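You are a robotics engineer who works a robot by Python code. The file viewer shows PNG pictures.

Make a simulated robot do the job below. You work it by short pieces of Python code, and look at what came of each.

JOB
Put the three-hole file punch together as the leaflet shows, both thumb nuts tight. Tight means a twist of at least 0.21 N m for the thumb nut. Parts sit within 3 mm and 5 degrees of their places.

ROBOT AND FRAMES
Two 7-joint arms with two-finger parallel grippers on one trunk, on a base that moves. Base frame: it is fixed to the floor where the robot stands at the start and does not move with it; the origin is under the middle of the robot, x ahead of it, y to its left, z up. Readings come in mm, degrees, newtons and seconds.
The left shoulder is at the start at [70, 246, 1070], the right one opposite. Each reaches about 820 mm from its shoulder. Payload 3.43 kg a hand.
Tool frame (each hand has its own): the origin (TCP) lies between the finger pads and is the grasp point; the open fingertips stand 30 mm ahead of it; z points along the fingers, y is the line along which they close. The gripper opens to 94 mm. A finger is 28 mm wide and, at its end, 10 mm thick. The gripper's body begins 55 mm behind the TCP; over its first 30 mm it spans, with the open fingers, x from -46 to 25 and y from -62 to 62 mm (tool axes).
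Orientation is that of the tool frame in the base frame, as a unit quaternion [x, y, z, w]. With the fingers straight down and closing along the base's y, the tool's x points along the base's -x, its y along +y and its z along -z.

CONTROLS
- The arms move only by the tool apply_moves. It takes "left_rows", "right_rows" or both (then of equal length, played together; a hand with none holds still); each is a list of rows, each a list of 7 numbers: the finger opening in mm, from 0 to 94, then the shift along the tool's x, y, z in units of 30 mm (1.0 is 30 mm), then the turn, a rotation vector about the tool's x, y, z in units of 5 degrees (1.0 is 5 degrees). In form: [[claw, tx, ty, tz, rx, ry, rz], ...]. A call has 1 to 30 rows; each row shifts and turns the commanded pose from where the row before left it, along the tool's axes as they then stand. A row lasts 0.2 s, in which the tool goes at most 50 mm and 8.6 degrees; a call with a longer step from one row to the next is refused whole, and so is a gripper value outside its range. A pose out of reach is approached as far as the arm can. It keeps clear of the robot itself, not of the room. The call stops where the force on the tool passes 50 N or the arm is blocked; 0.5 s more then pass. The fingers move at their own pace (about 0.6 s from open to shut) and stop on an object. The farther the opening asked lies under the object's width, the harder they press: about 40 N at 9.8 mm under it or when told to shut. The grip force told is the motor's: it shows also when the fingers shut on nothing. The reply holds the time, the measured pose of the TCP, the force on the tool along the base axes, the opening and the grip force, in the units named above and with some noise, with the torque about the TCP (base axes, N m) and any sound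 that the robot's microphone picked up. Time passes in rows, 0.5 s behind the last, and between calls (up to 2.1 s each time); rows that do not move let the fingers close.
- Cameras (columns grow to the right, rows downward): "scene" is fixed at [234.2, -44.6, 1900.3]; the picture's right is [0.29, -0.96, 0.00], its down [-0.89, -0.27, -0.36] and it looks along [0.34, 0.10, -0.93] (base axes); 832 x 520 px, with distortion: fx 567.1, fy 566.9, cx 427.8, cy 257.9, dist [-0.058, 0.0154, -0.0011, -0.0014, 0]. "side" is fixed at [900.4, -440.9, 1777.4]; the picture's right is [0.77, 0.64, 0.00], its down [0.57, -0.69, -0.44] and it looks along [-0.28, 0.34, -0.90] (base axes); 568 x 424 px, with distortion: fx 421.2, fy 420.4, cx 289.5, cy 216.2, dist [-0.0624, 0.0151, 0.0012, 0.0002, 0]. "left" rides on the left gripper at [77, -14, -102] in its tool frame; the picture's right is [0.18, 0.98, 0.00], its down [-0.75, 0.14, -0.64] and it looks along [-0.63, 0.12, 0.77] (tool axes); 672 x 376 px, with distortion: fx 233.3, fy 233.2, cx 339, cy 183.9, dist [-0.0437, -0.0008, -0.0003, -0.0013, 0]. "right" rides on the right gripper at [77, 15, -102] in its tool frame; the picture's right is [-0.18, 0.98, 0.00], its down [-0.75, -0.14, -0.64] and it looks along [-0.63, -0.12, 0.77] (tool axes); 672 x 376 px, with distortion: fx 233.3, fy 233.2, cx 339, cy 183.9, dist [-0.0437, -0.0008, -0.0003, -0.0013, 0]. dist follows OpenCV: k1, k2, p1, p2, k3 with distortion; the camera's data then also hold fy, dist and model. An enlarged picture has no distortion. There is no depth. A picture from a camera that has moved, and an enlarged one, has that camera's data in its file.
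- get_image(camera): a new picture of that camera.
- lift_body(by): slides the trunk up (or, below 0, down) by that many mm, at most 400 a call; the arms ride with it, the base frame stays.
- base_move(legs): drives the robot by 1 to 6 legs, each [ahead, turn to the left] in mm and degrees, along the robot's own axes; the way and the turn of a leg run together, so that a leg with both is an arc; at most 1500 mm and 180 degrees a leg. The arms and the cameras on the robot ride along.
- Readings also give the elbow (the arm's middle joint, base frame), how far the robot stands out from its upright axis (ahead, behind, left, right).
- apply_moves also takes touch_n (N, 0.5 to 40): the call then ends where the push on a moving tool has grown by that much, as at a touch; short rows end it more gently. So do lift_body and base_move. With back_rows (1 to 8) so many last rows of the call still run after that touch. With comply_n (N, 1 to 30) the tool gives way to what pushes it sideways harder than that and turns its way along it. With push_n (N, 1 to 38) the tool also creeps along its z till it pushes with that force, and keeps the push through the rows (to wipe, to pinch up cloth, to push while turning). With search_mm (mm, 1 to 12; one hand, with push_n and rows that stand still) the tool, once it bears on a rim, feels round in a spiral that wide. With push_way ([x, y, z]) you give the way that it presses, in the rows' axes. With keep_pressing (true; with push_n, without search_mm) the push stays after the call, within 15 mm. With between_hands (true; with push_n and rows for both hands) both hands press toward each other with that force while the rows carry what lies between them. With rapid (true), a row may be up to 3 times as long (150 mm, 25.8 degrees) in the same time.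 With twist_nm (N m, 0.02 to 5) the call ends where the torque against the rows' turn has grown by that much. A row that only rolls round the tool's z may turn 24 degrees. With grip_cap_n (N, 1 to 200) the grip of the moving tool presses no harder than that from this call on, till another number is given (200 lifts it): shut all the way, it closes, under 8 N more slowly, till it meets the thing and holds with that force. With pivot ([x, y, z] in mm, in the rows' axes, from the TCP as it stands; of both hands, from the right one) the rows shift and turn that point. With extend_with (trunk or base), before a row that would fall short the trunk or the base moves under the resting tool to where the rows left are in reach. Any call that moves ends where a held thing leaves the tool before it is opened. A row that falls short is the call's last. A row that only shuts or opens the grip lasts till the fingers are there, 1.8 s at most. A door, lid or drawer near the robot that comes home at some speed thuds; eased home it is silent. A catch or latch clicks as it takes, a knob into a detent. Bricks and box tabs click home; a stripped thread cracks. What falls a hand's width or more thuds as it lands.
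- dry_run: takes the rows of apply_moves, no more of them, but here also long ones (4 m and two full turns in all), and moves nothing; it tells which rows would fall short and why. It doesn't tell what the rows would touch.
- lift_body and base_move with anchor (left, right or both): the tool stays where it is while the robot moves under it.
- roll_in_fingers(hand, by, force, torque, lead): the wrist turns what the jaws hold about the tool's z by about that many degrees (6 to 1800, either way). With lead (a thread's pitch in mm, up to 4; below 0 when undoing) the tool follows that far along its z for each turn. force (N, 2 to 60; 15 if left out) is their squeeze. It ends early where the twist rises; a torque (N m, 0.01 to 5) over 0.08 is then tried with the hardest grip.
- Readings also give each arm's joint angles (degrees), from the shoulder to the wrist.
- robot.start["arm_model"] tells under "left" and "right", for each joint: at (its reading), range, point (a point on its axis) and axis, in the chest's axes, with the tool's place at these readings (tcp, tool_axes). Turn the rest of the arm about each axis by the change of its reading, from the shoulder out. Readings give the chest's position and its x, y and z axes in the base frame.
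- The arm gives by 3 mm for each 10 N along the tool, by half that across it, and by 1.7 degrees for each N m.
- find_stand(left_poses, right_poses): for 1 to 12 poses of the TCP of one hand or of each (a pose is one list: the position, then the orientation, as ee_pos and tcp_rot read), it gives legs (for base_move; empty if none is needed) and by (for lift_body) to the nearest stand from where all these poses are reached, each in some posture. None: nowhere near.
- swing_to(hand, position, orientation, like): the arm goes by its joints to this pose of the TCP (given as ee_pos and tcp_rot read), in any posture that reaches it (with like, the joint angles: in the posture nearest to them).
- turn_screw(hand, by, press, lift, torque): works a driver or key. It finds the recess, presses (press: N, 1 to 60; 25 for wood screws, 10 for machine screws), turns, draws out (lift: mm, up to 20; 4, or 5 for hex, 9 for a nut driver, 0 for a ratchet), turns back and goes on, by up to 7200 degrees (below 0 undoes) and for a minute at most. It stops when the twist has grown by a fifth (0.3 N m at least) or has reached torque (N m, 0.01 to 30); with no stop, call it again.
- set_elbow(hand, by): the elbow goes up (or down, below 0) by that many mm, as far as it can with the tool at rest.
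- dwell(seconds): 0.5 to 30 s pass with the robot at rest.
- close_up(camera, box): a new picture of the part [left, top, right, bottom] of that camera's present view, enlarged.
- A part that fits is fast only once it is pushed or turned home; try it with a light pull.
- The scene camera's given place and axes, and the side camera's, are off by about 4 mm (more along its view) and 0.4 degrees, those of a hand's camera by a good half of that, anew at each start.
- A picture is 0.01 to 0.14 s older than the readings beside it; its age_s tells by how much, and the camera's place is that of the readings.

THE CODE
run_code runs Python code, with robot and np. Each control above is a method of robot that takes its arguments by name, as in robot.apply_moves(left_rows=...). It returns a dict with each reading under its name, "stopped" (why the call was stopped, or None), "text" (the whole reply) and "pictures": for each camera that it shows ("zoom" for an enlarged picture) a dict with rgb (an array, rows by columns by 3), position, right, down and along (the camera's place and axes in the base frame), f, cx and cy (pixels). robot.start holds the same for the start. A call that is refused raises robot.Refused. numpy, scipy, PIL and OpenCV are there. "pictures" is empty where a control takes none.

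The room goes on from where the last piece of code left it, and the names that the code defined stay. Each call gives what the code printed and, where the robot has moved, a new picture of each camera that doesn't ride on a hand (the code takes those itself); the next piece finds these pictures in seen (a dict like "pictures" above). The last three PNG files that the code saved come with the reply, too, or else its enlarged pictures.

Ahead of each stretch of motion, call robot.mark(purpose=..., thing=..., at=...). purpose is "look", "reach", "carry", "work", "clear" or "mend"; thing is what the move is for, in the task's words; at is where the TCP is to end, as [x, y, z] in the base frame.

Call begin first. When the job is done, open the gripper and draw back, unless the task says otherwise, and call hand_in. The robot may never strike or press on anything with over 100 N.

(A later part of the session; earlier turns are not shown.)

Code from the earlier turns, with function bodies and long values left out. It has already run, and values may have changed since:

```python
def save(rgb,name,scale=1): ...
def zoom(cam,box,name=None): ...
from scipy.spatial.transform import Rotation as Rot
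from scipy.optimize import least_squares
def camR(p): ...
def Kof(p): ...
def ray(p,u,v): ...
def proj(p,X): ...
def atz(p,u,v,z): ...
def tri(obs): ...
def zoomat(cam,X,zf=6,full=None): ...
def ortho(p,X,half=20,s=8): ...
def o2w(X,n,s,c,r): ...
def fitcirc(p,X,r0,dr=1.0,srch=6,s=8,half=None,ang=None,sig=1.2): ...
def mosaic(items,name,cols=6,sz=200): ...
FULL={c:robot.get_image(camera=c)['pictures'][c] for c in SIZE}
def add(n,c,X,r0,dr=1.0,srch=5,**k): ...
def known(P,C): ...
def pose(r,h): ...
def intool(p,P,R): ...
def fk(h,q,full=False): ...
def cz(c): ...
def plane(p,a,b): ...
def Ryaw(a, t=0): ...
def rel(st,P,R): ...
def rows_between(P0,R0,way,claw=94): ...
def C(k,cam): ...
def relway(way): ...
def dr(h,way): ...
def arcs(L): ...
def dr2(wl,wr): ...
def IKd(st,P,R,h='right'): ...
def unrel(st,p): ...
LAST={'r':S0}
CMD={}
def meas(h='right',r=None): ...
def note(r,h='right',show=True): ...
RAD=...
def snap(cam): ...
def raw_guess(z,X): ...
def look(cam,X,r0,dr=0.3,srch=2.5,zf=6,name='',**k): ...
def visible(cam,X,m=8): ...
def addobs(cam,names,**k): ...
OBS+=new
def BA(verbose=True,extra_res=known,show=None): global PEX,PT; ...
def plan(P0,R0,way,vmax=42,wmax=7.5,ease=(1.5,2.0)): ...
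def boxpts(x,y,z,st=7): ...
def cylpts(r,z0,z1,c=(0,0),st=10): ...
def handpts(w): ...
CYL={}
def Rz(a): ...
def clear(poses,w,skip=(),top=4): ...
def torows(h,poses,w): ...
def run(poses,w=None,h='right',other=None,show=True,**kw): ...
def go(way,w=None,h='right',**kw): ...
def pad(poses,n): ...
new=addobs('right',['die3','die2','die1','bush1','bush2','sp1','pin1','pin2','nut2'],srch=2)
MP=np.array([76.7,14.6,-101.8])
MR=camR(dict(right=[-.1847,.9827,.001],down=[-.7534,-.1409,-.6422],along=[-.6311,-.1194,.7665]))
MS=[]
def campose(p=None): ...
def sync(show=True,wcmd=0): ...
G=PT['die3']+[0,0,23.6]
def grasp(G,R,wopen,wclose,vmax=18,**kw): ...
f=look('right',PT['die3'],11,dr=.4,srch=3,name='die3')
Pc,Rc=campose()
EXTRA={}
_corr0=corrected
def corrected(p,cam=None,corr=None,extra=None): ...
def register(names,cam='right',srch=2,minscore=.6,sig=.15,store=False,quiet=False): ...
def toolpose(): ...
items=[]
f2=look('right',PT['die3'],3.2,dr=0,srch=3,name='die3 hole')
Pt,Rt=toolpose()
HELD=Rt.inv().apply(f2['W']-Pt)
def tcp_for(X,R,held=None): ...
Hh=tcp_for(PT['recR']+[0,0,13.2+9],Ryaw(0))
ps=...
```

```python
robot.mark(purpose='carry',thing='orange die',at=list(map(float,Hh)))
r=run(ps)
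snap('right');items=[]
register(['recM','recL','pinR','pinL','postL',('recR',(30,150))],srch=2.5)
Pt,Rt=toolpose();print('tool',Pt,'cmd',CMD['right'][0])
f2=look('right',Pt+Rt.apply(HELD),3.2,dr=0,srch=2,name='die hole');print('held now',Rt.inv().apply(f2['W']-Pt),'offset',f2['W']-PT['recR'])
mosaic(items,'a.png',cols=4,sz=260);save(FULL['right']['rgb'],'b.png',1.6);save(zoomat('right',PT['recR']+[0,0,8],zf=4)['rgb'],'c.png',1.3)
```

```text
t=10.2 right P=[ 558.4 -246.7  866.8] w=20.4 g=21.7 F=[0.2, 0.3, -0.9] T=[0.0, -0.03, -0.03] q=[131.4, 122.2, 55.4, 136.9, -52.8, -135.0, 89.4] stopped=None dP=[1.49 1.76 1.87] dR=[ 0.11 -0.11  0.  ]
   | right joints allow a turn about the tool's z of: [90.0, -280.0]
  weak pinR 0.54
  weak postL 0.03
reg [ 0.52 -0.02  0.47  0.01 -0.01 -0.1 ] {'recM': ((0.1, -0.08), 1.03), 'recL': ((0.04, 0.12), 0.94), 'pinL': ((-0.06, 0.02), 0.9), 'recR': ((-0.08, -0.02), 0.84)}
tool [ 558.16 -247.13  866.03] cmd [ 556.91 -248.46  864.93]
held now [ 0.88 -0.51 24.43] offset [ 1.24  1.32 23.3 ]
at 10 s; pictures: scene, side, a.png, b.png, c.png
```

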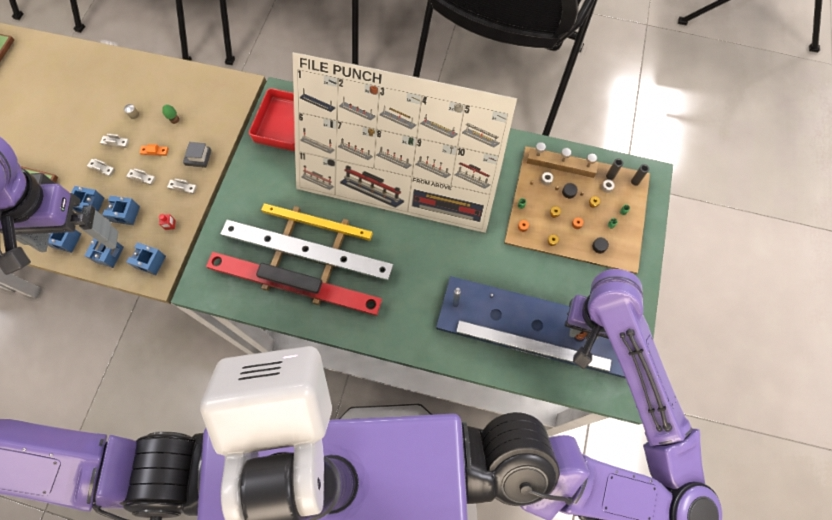

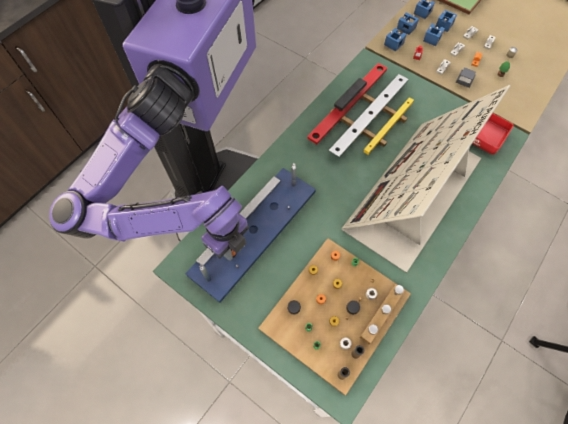

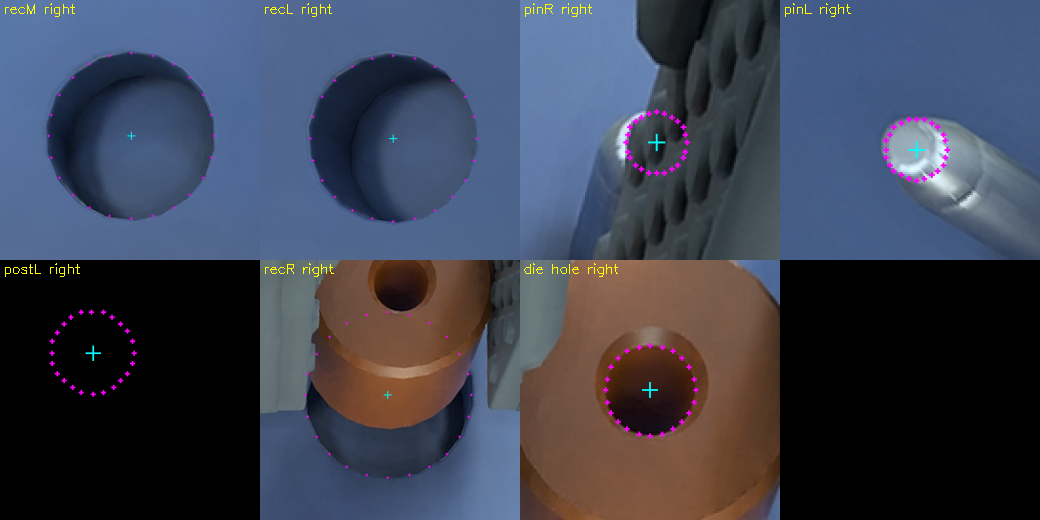

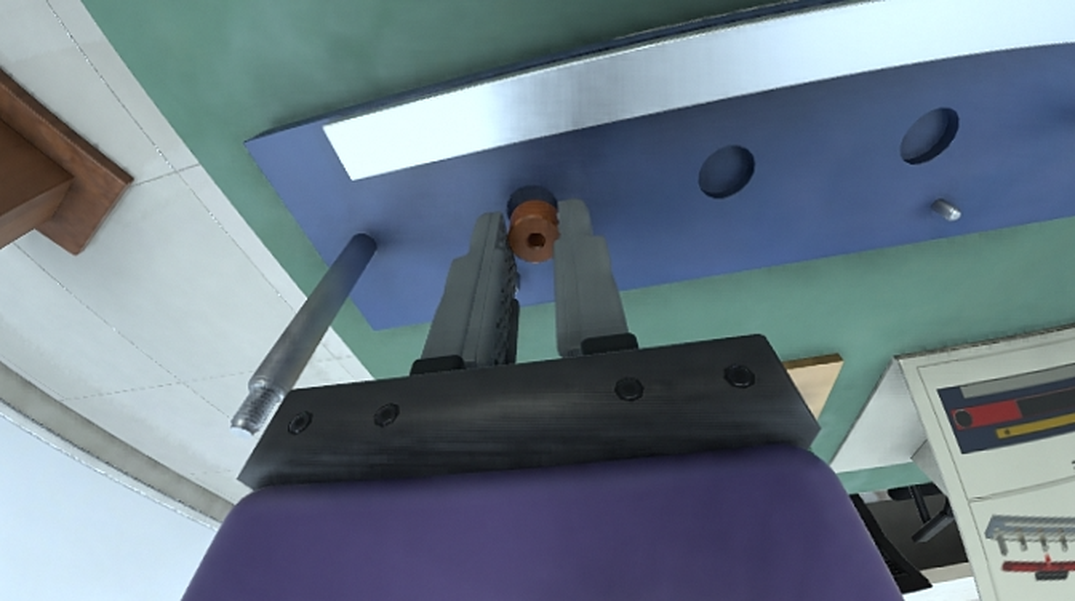

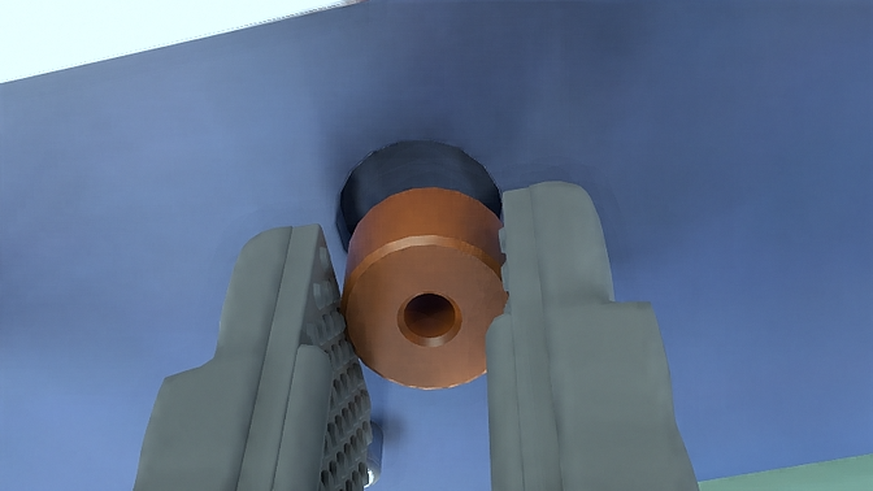

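```python
def lower(T,R,first=.45,step=4.,**kw):
    "straight down to T; the sideways correction is done within the first part of the way"
    P0=CMD['right'][0];way=[(np.array([T[0],T[1],P0[2]-first*(P0[2]-T[2])]),R,2),(T,R)]
    return run(plan(*CMD['right'],way,vmax=step,ease=(.5,1)),**kw)
CMD['right']=(Pt,Rt)
T=tcp_for(PT['recR']+[0,0,13.2-6-1.5],Ryaw(0));print(T)
robot.mark(purpose='carry',thing='orange die',at=list(map(float,T)))
r=lower(T,Ryaw(0),first=.3,touch_n=5)
snap('right');items=[]
register(['recM','recL','pinL'],srch=2.5)
Pt,Rt=toolpose();print('tool',Pt,'target',T)
f2=look('right',Pt+Rt.apply(HELD),3.2,dr=0,srch=2,name='die hole');print('held now',Rt.inv().apply(f2['W']-Pt),'offset',f2['W']-PT['recR'])
save(zoomat('right',PT['recR']+[0,0,4],zf=4)['rgb'],'c.png',1.3)
```

```text
[ 556.91 -248.46  848.43]
t=12.4 right P=[ 556.4 -248.3  849.3] w=20.4 g=22.0 F=[-0.1, -0.3, -0.1] T=[-0.01, 0.01, -0.01] q=[132.0, 124.2, 52.2, 136.8, -57.4, -133.0, 86.8] stopped=stopped in row 6 (right hand): the force on the tool changed by as much as was asked; the commanded pose now lies on the row's line, as far along as the tool got dP=[-0.51  0.16  0.87] dR=[ 0.11 -0.11  0.  ]
   | right joints allow a turn about the tool's z of: [90.0, -280.0] | stopped in row 6 (right hand): the force on the tool changed by as much as was asked; the commanded pose now lies on the row's line, as far along as the tool got
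reg [ 1.02 -0.18 -0.64 -0.04  0.01 -0.02] {'recM': ((0.01, 0.06), 0.95), 'recL': ((0.15, 0.05), 0.88), 'pinL': ((-0.18, -0.1), 0.84)}
tool [ 556.5  -247.9   849.57] target [ 556.91 -248.46  848.43]
held now [ 0.88 -0.51 24.43] offset [-0.39  0.55  6.84]
at 12 s; pictures: scene, side, c.png
```

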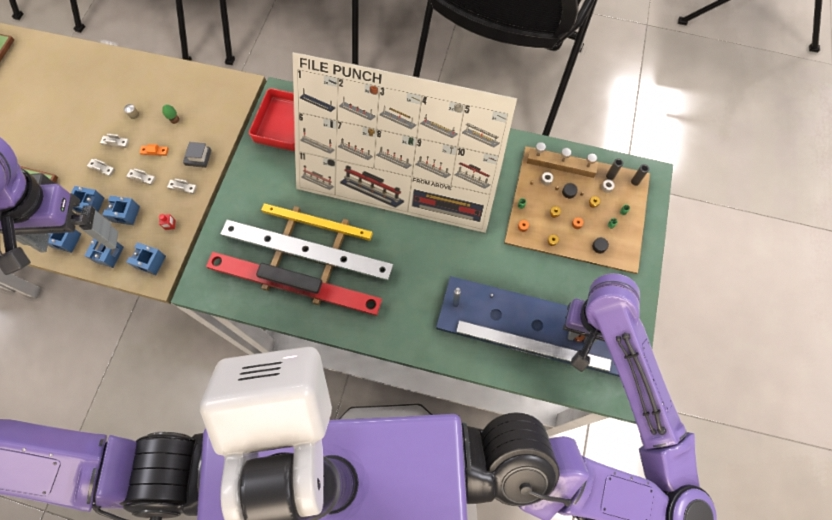

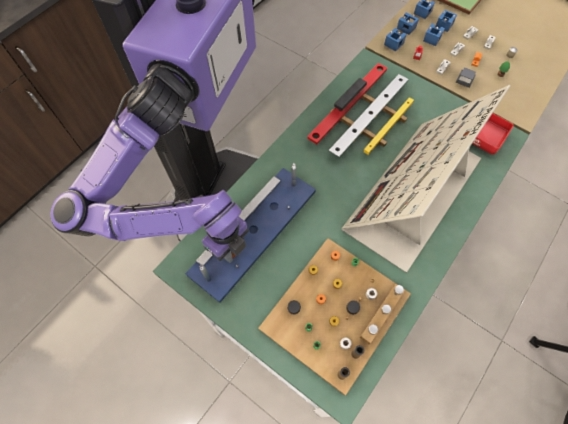

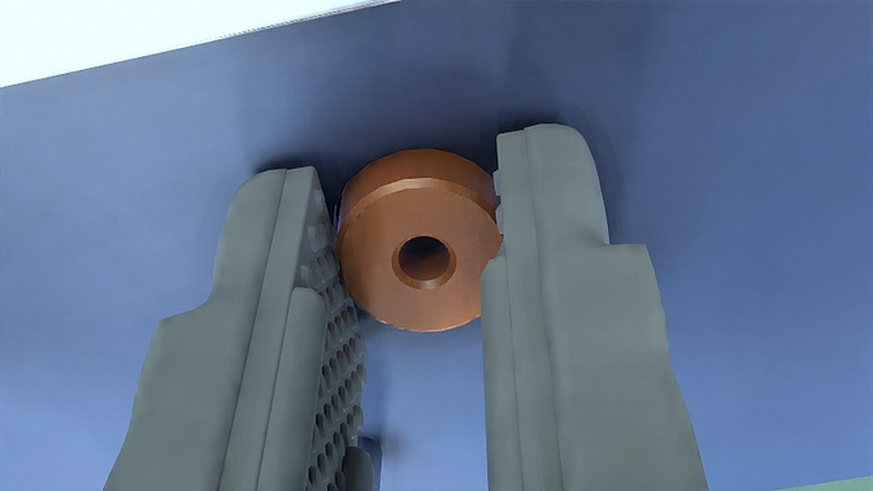

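```python
def release_and_go(way,wrel,wnext,up=28,skip=(),nopen=1,thing='',nextthing='',check=True,**kw):
    P0,R0=CMD['right'];ps=plan(P0,R0,[(P0+[0,0,up],R0,up*.6)]+way,**kw)
    ws=[wrel]*nopen+[wrel if p[0][2]<P0[2]+up*.8 and i<4 else wnext for i,p in enumerate(ps)];ps=[(P0,R0)]*nopen+ps
    c=clear(ps[nopen:],max(wrel,wnext),skip=skip);print(len(ps),'rows',c)
    return ps,ws
def hover_measure(name,regs,r=None,hole=None,srch=3):
    global Pt,Rt
    snap('right');register(regs,sig=.25);Pt,Rt=toolpose()
    f=look('right',PT[name],r or RAD[name],dr=0,srch=srch,name=name);print(name,'d',f['W']-PT[name],round(f['score'],2),'tool',Pt,'cmd',CMD['right'][0]);CMD['right']=(Pt,Rt);return f
CMD['right']=(Pt,Rt);del CYL['die3'];CYL['dieR']=(PT['recR']+[0,0,8],11)
H=PT['die2']+[0,0,48]
ps,ws=release_and_go([(np.array([Pt[0]+70,Pt[1]+15,895]),Ryaw(0),60),(H+[-25,-5,16],Ryaw(0),25),(H,Ryaw(0))],32,34,skip=['dieR','base'])
robot.mark(purpose='clear',thing='orange die',at=list(map(float,Pt+[0,0,28])))
robot.mark(purpose='reach',thing='second orange die',at=list(map(float,H)))
r=run(ps,ws)
items=[];f=hover_measure('die2',['die2','bush1','die1','bush2','nut2'])
mosaic(items,'a.png',cols=6,sz=200);save(FULL['right']['rgb'],'b.png',1.6)
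```

```text
10 rows [('postR', 15.1, 0), ('pinR', 17.0, 0), ('bush2', 17.6, 8), ('strip', 18.1, 0)]
t=15.2 right P=[ 793.9 -200.   868.4] w=34.0 g=0.0 F=[0.2, 0.8, -0.7] T=[0.01, -0.01, -0.01] q=[121.6, 63.1, 44.7, 81.8, -46.5, -91.2, 58.6] stopped=None dP=[ 0.75 -1.83 -0.99] dR=[ 0.    0.34 -0.46]
   | right joints allow a turn about the tool's z of: [180.0, -240.0]
reg [ 0.35 -0.78 -0.76 -0.01 -0.   -0.05] {'die2': ((-0.08, 0.02), 0.7), 'bush1': ((0.06, 0.07), 0.91), 'die1': ((-0.05, 0.08), 0.81), 'bush2': ((-0.06, 0.03), 0.89), 'nut2': ((0.06, -0.24), 0.86)}
die2 d [0.   0.06 0.  ] 0.68 tool [ 793.81 -199.1   868.03] cmd [ 793.15 -198.17  869.39]
at 15 s; pictures: scene, side, a.png, b.png
```

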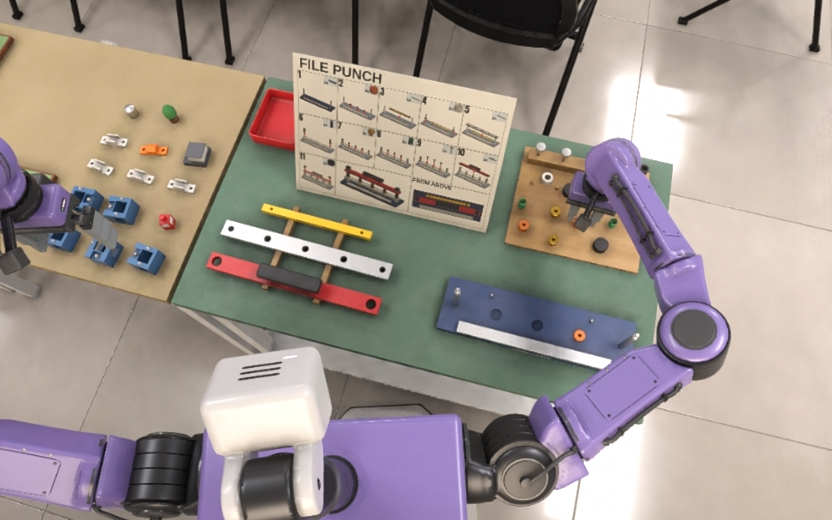

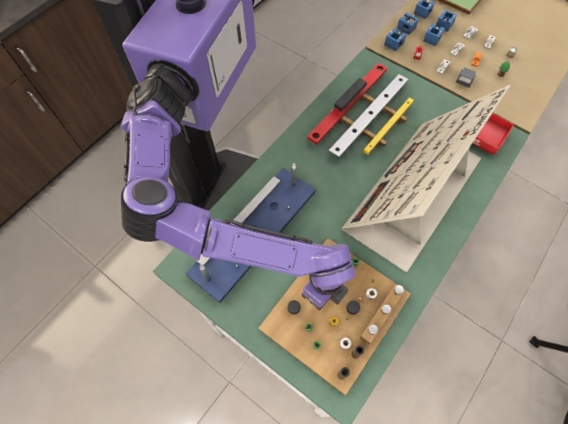

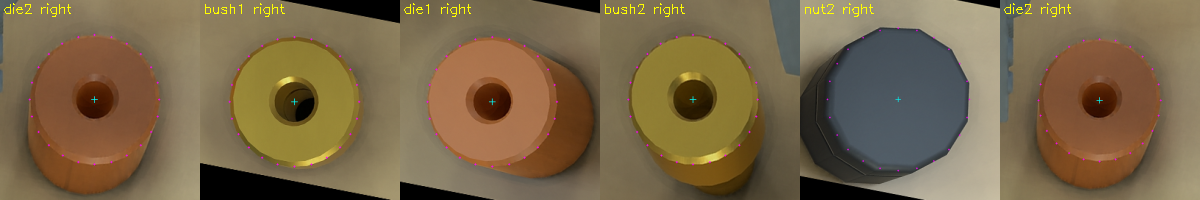

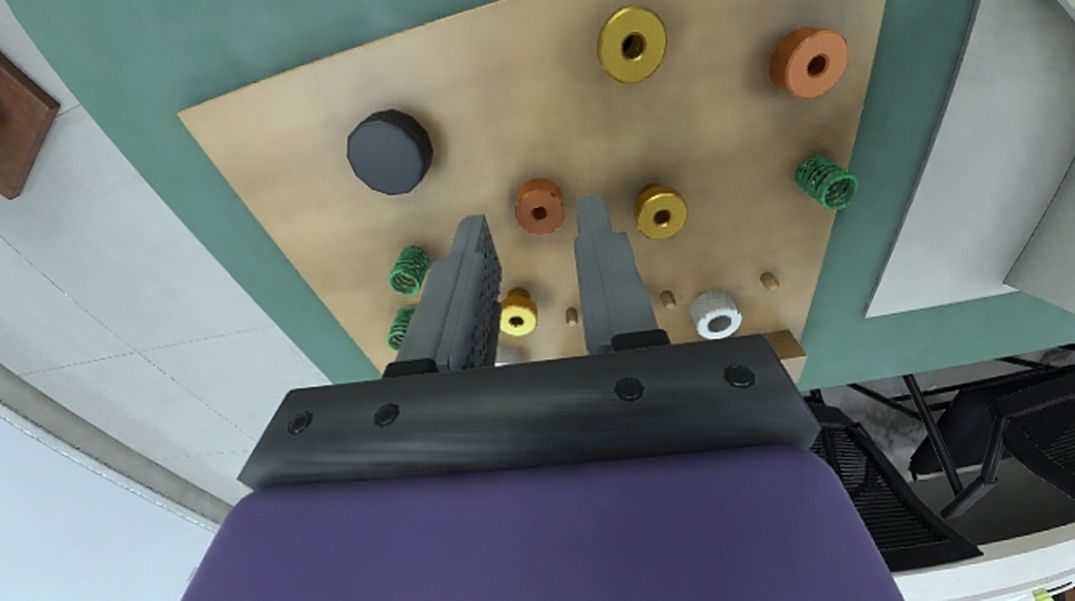

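```python
def pick(name,G,R,wopen,wclose,thing,**kw):
    robot.mark(purpose='reach',thing=thing,at=list(map(float,G)));return grasp(G,R,wopen,wclose,**kw)
def held_measure(X,r,regs,srch=3,name='held',**k):
    global Pt,Rt,HELD
    snap('right');register(regs,sig=.25);Pt,Rt=toolpose()
    f=look('right',X,r,dr=0,srch=srch,name=name,**k);HELD=Rt.inv().apply(f['W']-Pt)
    print('held',HELD,round(f['score'],2),'moved',f['W']-X,'tool-cmd',Pt-CMD['right'][0],(Rt*CMD['right'][1].inv()).as_rotvec(degrees=True));CMD['right']=(Pt,Rt);return f
def place_measure(target,regs,r,srch=2,**k):
    global Pt,Rt,HELD
    snap('right');register(regs,srch=2.5);Pt,Rt=toolpose()
    X=Pt+Rt.apply(HELD);f=look('right',X,r,dr=0,srch=srch,name='held',**k);h=Rt.inv().apply(f['W']-Pt)
    print('held',h,'was',HELD,round(f['score'],2),'offset',f['W']-target,'tool-cmd',Pt-CMD['right'][0],(Rt*CMD['right'][1].inv()).as_rotvec(degrees=True));CMD['right']=(Pt,Rt)
    return f,h
items=[]
r=pick('die2',PT['die2']+[0,0,24],Ryaw(0),34,15,'second orange die')
held_measure(PT['die2'],3.2,['bush1','die1','bush2','nut2','sp1'])
assert 19<r['right_width']<22 and np.linalg.norm(HELD[:2])<3
del CYL['die2']
Hh=tcp_for(PT['recM']+[0,0,13.2+9],Ryaw(0))
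ps=plan(Pt,Rt,[(Pt+[0,0,45],Ryaw(0),25),(np.array([Hh[0]+70,Hh[1]-8,893]),Ryaw(0),60),(Hh+[0,0,18],Ryaw(0),18),(Hh,Ryaw(0))],vmax=42);print(len(ps),clear(ps,21))
robot.mark(purpose='carry',thing='second orange die',at=list(map(float,Hh)))
r=run(ps+ps[-1:])
f,h=place_measure(PT['recM'],['recL','pinL','pinR',('recM',(30,150))],3.2)
mosaic(items,'a.png',cols=6,sz=200);save(FULL['right']['rgb'],'b.png',1.6)
```

```text
t=17.1 right P=[ 792.6 -199.4  844.5] w=20.4 g=21.0 F=[-0.4, -0.2, -0.7] T=[-0.01, 0.02, -0.01] q=[119.1, 62.7, 44.0, 81.8, -48.3, -87.0, 56.6] stopped=None dP=[-0.55 -1.23 -0.89] dR=[-0.11  0.23  0.  ]
   | left_mean force: [-0.04, -0.12, -0.11] | right_mean force: [0.02, -0.14, 0.14] | right joints allow a turn about the tool's z of: [180.0, -230.0]
  weak sp1 0.14
reg [-1.2  -0.25 -0.61 -0.    0.02 -0.01] {'bush1': ((-0.01, 0.01), 0.96), 'die1': ((-0.01, -0.04), 0.81), 'bush2': ((-0.04, -0.0), 0.9), 'nut2': ((0.01, -0.08), 0.84)}
held [-0.08 -0.46 22.72] 1.0 moved [ 0.09 -0.91  0.  ] tool-cmd [ 0.07 -0.4  -1.28] [-0.1   0.16 -0.03]
9 [('base', 15.6, 8), ('strip', 18.3, 8), ('bush2', 20.3, 0), ('board', 20.5, 0)]
t=19.4 right P=[ 552.4 -167.4  865.4] w=20.4 g=20.1 F=[-0.2, 0.3, -0.1] T=[0.0, 0.0, -0.01] q=[137.5, 108.1, 42.7, 141.0, -56.3, -123.8, 100.8] stopped=None dP=[-0.97 -1.86  2.22] dR=[-0.11 -0.11  0.  ]
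   | right joints allow a turn about the tool's z of: [70.0, -290.0]
reg [ 0.14  0.86 -0.16  0.    0.01  0.02] {'recL': ((0.1, 0.02), 0.97), 'pinL': ((-0.07, -0.11), 1.13), 'pinR': ((-0.01, -0.01), 0.93), 'recM': ((0.03, 0.1), 0.78)}
held [ 0.04 -0.46 22.72] was [-0.08 -0.46 22.72] 1.07 offset [-1.11 -1.94 23.9 ] tool-cmd [-0.97 -1.96  1.7 ] [0.03 0.04 0.07]
at 19 s; pictures: scene, side, a.png, b.png
```

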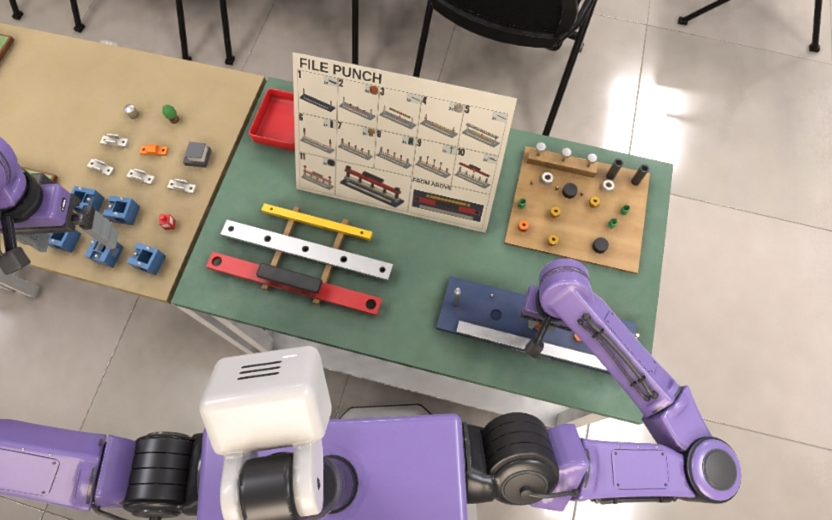

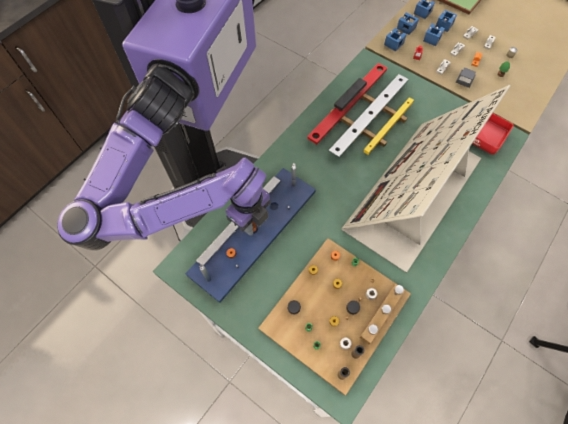

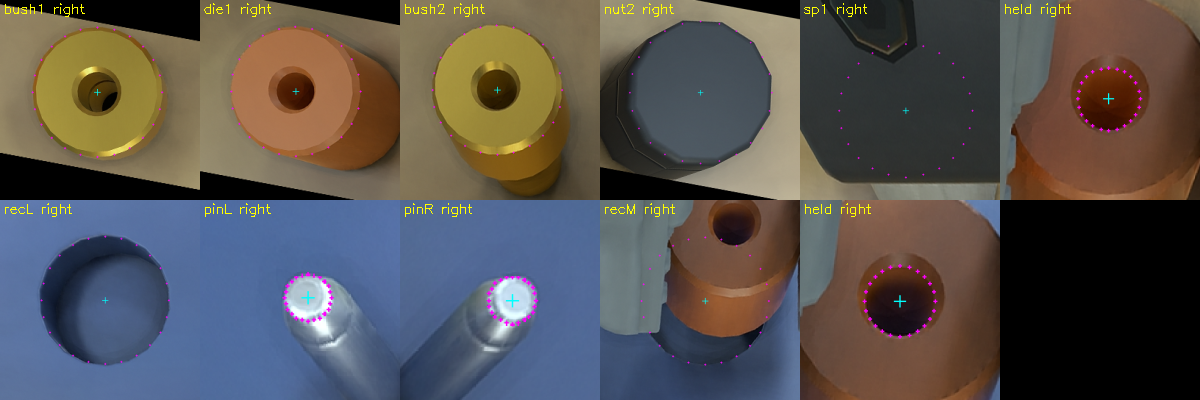

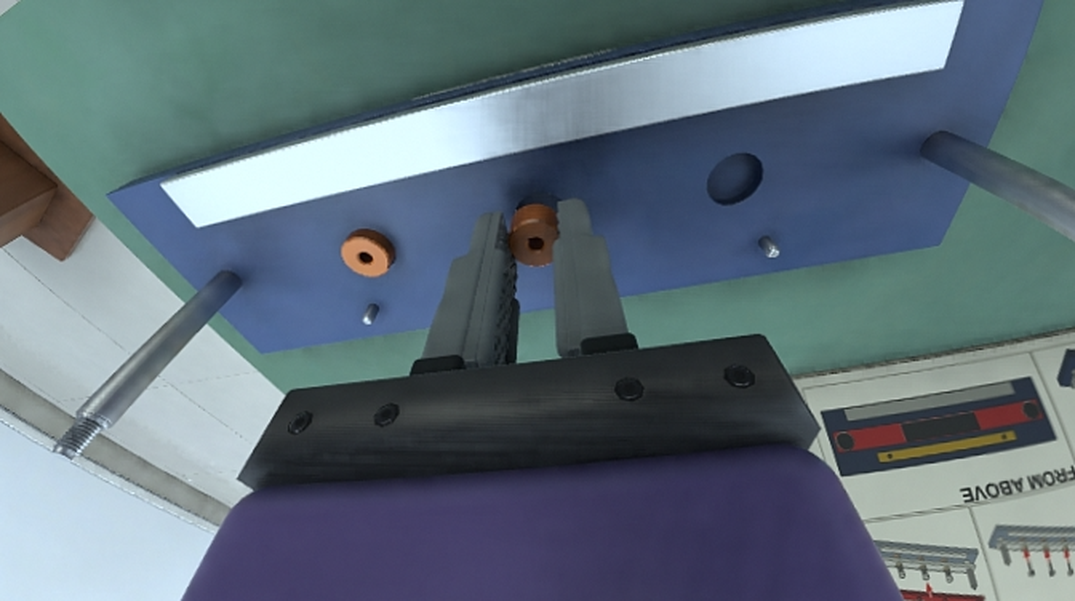

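```python
HELD=h
T=tcp_for(PT['recM']+[0,0,7-1.5],Ryaw(0))
robot.mark(purpose='carry',thing='second orange die',at=list(map(float,T)))
r=lower(T,Ryaw(0),first=.3,touch_n=5)
items=[];f,h=place_measure(PT['recM'],['recL','pinL','pinR'],3.2)
save(zoomat('right',PT['recM']+[0,0,4],zf=4)['rgb'],'c.png',1.3)
```

```text
t=21.3 right P=[ 553.5 -165.2  848.4] w=20.4 g=20.5 F=[-0.2, 0.2, -0.6] T=[0.01, -0.02, 0.01] q=[137.5, 107.7, 39.1, 140.3, -61.3, -119.8, 98.5] stopped=stopped in row 6 (right hand): the force on the tool changed by as much as was asked; the commanded pose now lies on the row's line, as far along as the tool got dP=[0.01 0.34 1.92] dR=[-0.11 -0.11  0.  ]
   | right joints allow a turn about the tool's z of: [70.0, -290.0] | stopped in row 6 (right hand): the force on the tool changed by as much as was asked; the commanded pose now lies on the row's line, as far along as the tool got
reg [ 0.34  0.32 -0.75  0.06  0.01 -0.05] {'recL': ((0.02, 0.06), 0.99), 'pinL': ((-0.01, 0.03), 1.09), 'pinR': ((0.01, -0.11), 0.95)}
held [ 0.04 -0.53 22.72] was [ 0.04 -0.46 22.72] 1.01 offset [0.68 0.87 7.23] tool-cmd [ 0.67  0.65 -0.18] [-0.04  0.1   0.  ]
at 21 s; pictures: scene, side, c.png
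```

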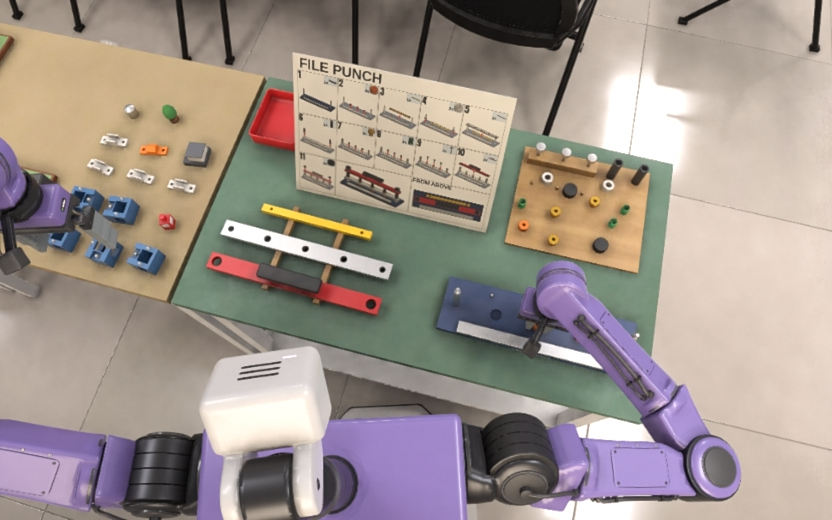

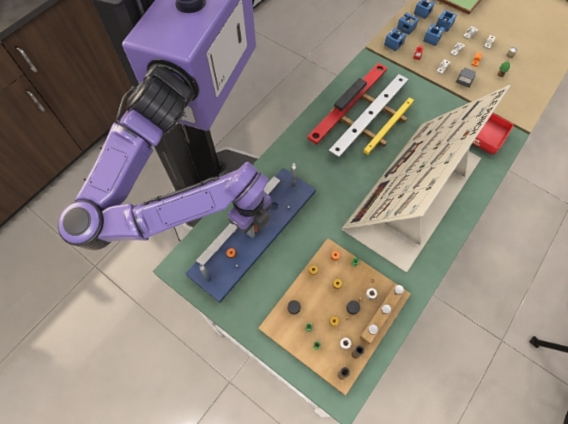

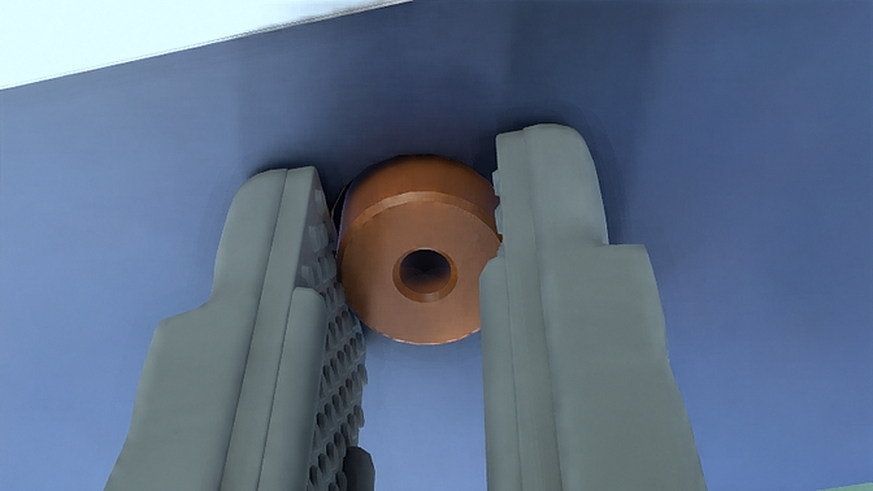

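```python
MP[1]+=.47
def letgo(w,thing):
    robot.mark(purpose='clear',thing=thing,at=list(map(float,CMD['right'][0])));return run([CMD['right']],w)
def travel(way,w,purpose,thing,up=28,wrel=None,skip=(),minclear=3,dry=True,**kw):
    P0,R0=CMD['right'];ps=plan(P0,R0,([(P0+[0,0,up],R0,up*.6)] if up else [])+way,**kw)
    ws=[wrel if (wrel is not None and p[0][2]<P0[2]+up*.8 and i<5) else w for i,p in enumerate(ps)]
    c=clear(ps,max(w,wrel or 0) if purpose!='carry' else LAST['r']['right_width'],skip=skip);print(len(ps),'rows',c)
    assert c[0][1]>=minclear and len(ps)<=30
    if dry:
        t=robot.dry_run(right_rows=torows('right',ps,ws))['text'];assert t.startswith('every row'),t
    robot.mark(purpose=purpose,thing=thing,at=list(map(float,ps[-1][0])));return run(ps,ws)
letgo(32,'second orange die');CYL['dieM']=(PT['recM']+[0,0,8],11)
H=PT['die1']+[0,0,48];Y=Ryaw(-8)
r=travel([(np.array([Pt[0]+70,Pt[1]+20,893]),Ryaw(-3),60),(H+[-25,-10,16],Y,25),(H,Y)],34,'reach','third orange die',skip=['dieM','base'])
items=[];f=hover_measure('die1',['die1','bush1','bush2','nut2','sp1'])
print(clear([(PT['die1']+[0,0,24.3],Y)],34))
mosaic(items,'a.png',cols=6,sz=200);save(FULL['right']['rgb'],'b.png',1.6)
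```

```text
t=21.9 right P=[ 553.6 -165.2  848.2] w=32.3 g=0.0 F=[0.5, 0.0, 0.1] T=[-0.02, -0.02, -0.01] q=[137.5, 107.7, 39.1, 140.3, -61.3, -119.7, 98.5] stopped=None dP=[-0.57 -0.65 -0.02] dR=[ 0.04 -0.1  -0.  ]
   | left_mean force: [0.05, 0.01, -0.13] | right_mean force: [0.12, -0.36, 0.11] | right joints allow a turn about the tool's z of: [70.0, -290.0]
8 rows [('leaflet', 16.0, 7), ('strip', 17.9, 0), ('die1', 19.1, 7), ('spr1', 25.6, 7)]
t=24.0 right P=[752.8 -88.4 870.4] w=33.9 g=0.1 F=[0.7, 0.1, -0.5] T=[-0.01, -0.02, -0.02] q=[122.5, 54.8, 45.1, 93.4, -47.3, -86.0, 81.5] stopped=None dP=[-1.07  1.78  1.01] dR=[-0.24 -0.1   0.09]
   | right joints allow a turn about the tool's z of: [160.0, -260.0]
  weak bush2 0.25
  weak sp1 0.11
reg [ 0.43 -0.92 -0.35  0.   -0.   -0.01] {'die1': ((-0.16, 0.06), 0.75), 'bush1': ((0.02, 0.08), 1.08), 'nut2': ((0.05, -0.11), 0.78)}
die1 d [0.03 0.16 0.  ] 0.75 tool [752.98 -89.3  869.94] cmd [753.87 -90.18 869.39]
[('die1', 5.8, 0), ('board', 8.7, 0), ('leaflet', 13.4, 0), ('table', 14.2, 0)]
at 24 s; pictures: scene, side, a.png, b.png
```

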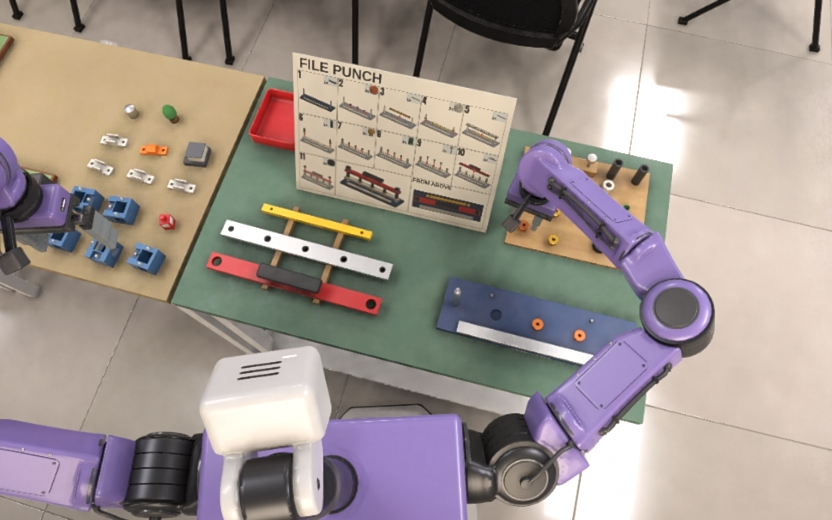

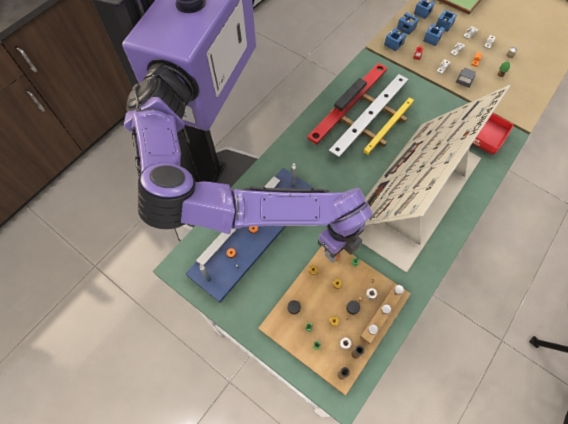

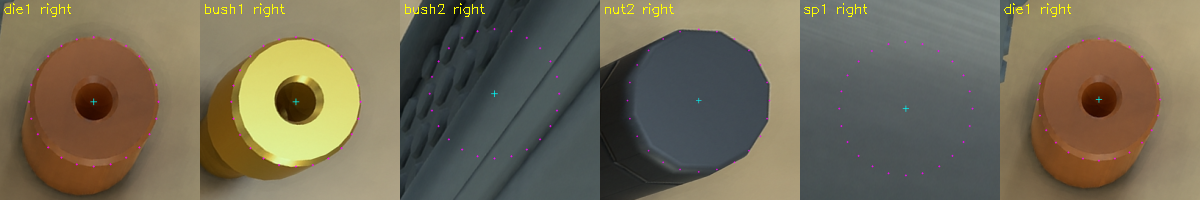

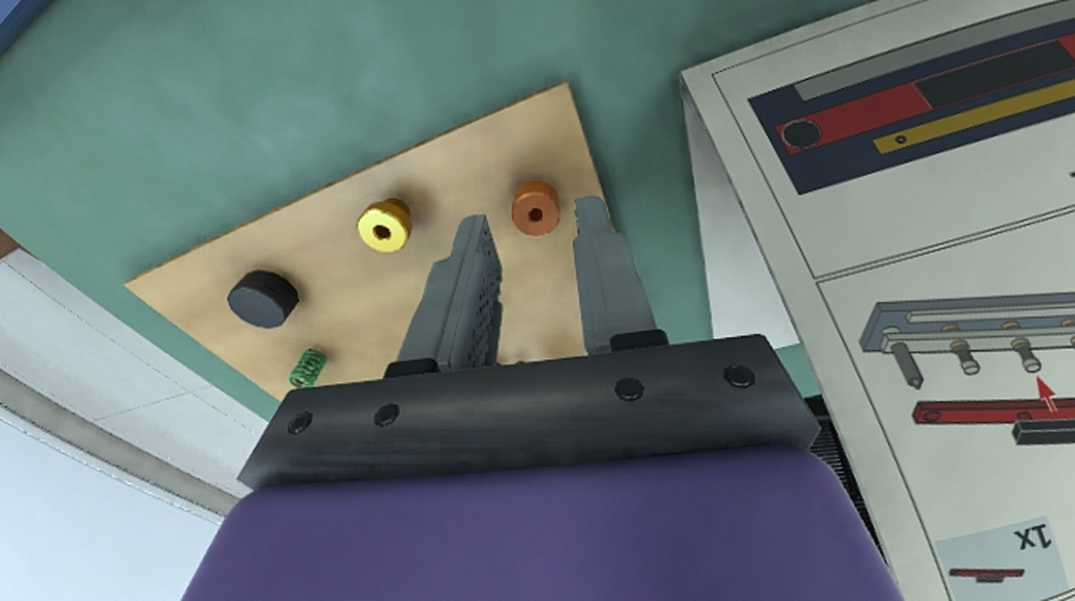

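```python
items=[]
r=pick('die1',PT['die1']+[0,0,24],Y,34,15,'third orange die')
held_measure(PT['die1'],3.2,['bush1','nut2'])
assert 19<r['right_width']<22 and np.linalg.norm(HELD[:2])<3
del CYL['die1']
Hh=tcp_for(PT['recL']+[0,0,13.2+8],Ryaw(0))
r=travel([(np.array([Hh[0]+70,Hh[1]-6,893]),Ryaw(-2),60),(Hh+[0,0,18],Ryaw(0),18),(Hh,Ryaw(0))],15,'carry','third orange die',up=45)
RAD.update({'dieM':11,'dieR':11})
f,h=place_measure(PT['recL'],['pinL','pinR','postL',('recL',(30,150))],3.2)
mosaic(items,'a.png',cols=6,sz=200);save(FULL['right']['rgb'],'b.png',1.6)
```

```text
t=25.8 right P=[752.8 -90.4 845.6] w=20.8 g=24.3 F=[-0.4, -0.3, -0.3] T=[0.02, -0.01, 0.01] q=[119.9, 54.4, 44.2, 92.9, -49.7, -82.0, 79.9] stopped=None dP=[-1.07 -0.22  0.21] dR=[-0.13 -0.22  0.09]
   | left_mean force: [-0.1, -0.01, -0.06] | right_mean force: [-0.24, -0.04, -0.08] | right joints allow a turn about the tool's z of: [160.0, -260.0]
reg [ 0.97  0.38 -0.09  0.02 -0.01  0.  ] {'bush1': ((0.1, 0.17), 1.09), 'nut2': ((-0.02, -0.12), 0.77)}
held [-0.03 -0.1  23.71] 1.02 moved [ 0.   -0.59  0.  ] tool-cmd [-0.07 -0.48 -0.29] [-0.01 -0.14  0.06]
8 rows [('postL', 14.2, 7), ('leaflet', 15.3, 0), ('base', 15.6, 7), ('pinL', 16.6, 7)]
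t=28.1 right P=[548.8 -84.3 863.9] w=20.8 g=24.5 F=[-0.8, 0.1, -0.6] T=[-0.02, -0.01, 0.01] q=[140.6, 78.0, 34.1, 139.7, -59.9, -95.0, 105.2] stopped=None dP=[-2.09 -1.41  0.72] dR=[-0.23 -0.11 -0.11]
   | right joints allow a turn about the tool's z of: [180.0, -280.0]
  weak pinL 0.09
reg [ 1.07  0.55 -0.65  0.06  0.05 -0.06] {'pinR': ((-0.04, 0.05), 0.93), 'postL': ((-0.21, 0.31), 1.19), 'recL': ((1.39, -3.01), 1.16)}
held [ 0.   -0.1  23.71] was [-0.03 -0.1  23.71] 1.03 offset [-1.63 -0.91 21.84] tool-cmd [-1.61 -0.86  0.64] [-0.12 -0.02 -0.09]
at 28 s; pictures: scene, side, a.png, b.png
```

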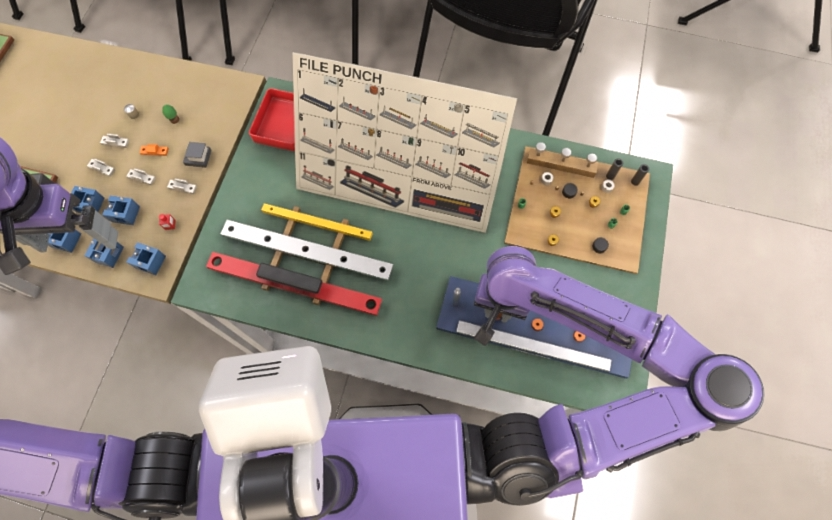

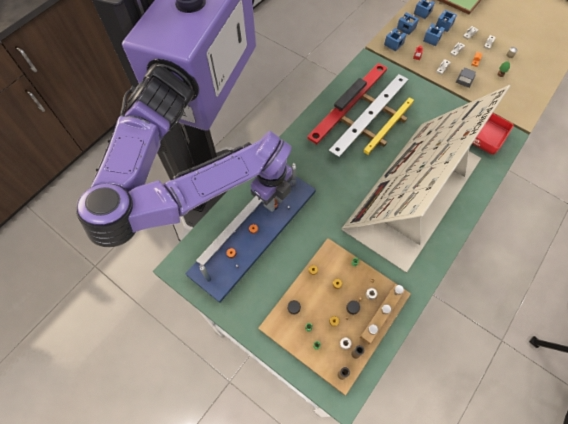

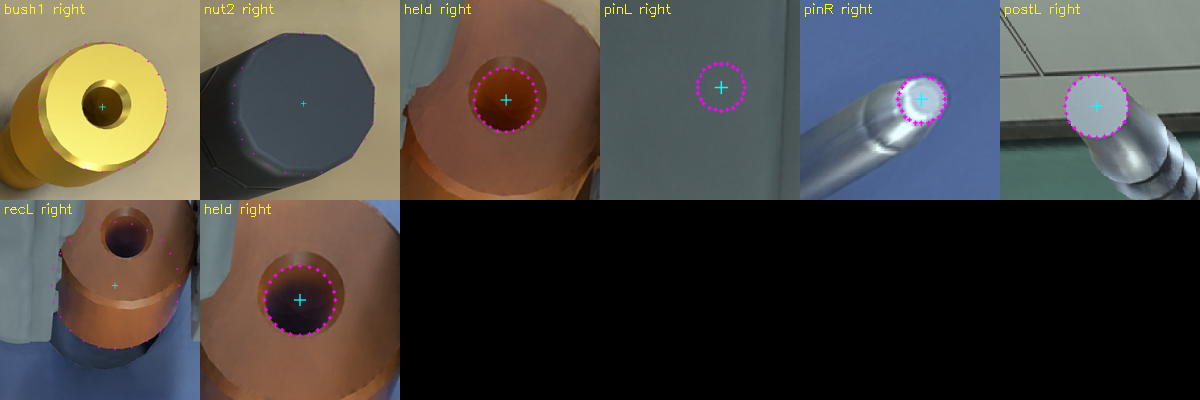

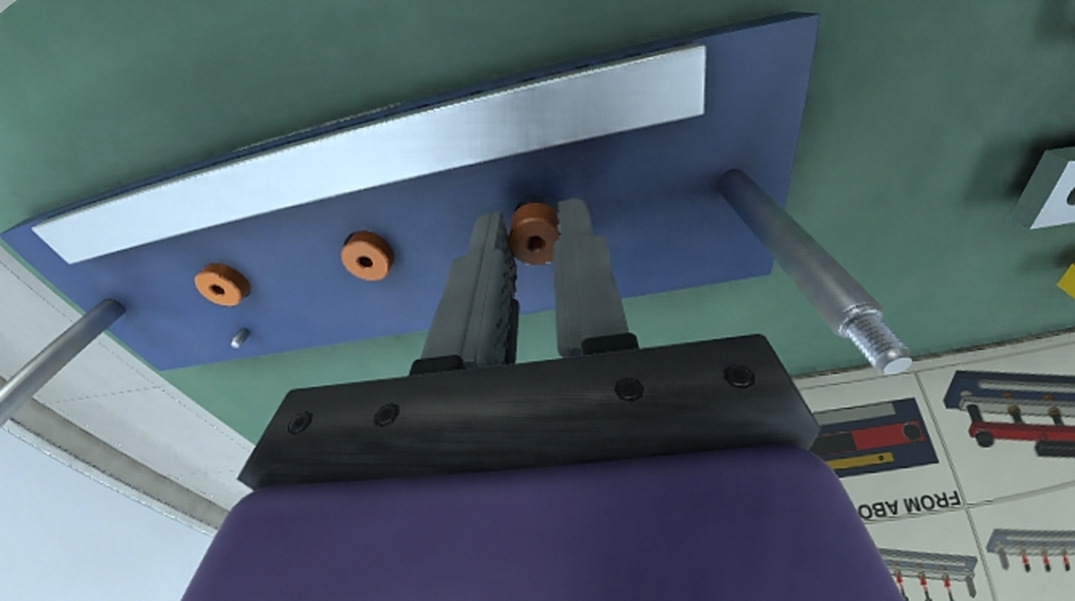

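```python
items=[];register(['pinR','postL']);f0=look('right',PT['recL'],11.4,dr=0,srch=1,ang=(50,140),name='recL');print(f0['W']-PT['recL'],f0['score'])
Pt,Rt=toolpose();off=Pt+Rt.apply(HELD)-PT['recL'];print(off)
CMD['right']=(Pt,Rt)
T=tcp_for(PT['recL']+[0,0,7-1.5],Ryaw(0));T[:2]+=.2*off[:2]
robot.mark(purpose='carry',thing='third orange die',at=list(map(float,T)))
r=lower(T,Ryaw(0),first=.3,touch_n=5)
f,h=place_measure(PT['recL'],['postL','pinR'],3.2)
save(zoomat('right',PT['recL']+[0,0,4],zf=4)['rgb'],'c.png',1.3)
```

```text
reg [ 1.05  0.11 -0.52  0.12  0.02 -0.03] {'pinR': ((0.03, -0.07), 0.93), 'postL': ((-0.02, 0.09), 1.2)}
[-0.22 -0.03  0.  ] 0.6276055787341522
[-1.53 -1.18 22.  ]
t=29.5 right P=[550.5 -82.8 848. ] w=20.8 g=24.4 F=[0.9, -0.8, 2.7] T=[-0.01, -0.03, -0.02] q=[137.0, 77.0, 35.0, 138.9, -63.0, -92.3, 104.1] stopped=None dP=[-0.09  0.32  0.52] dR=[-0.23 -0.11  0.46]
   | right joints allow a turn about the tool's z of: [180.0, -280.0]
reg [-0.01 -0.45  0.05  0.08  0.03 -0.07] {'postL': ((-0.02, 0.09), 1.18), 'pinR': ((-0.0, -0.09), 0.9)}
held [ 0.   -0.1  23.71] was [-0.03 -0.1  23.71] 1.0 offset [0.98 0.38 6.95] tool-cmd [1.24 0.65 1.45] [-0.1  -0.19  0.4 ]
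at 29 s; pictures: scene, side, c.png
```

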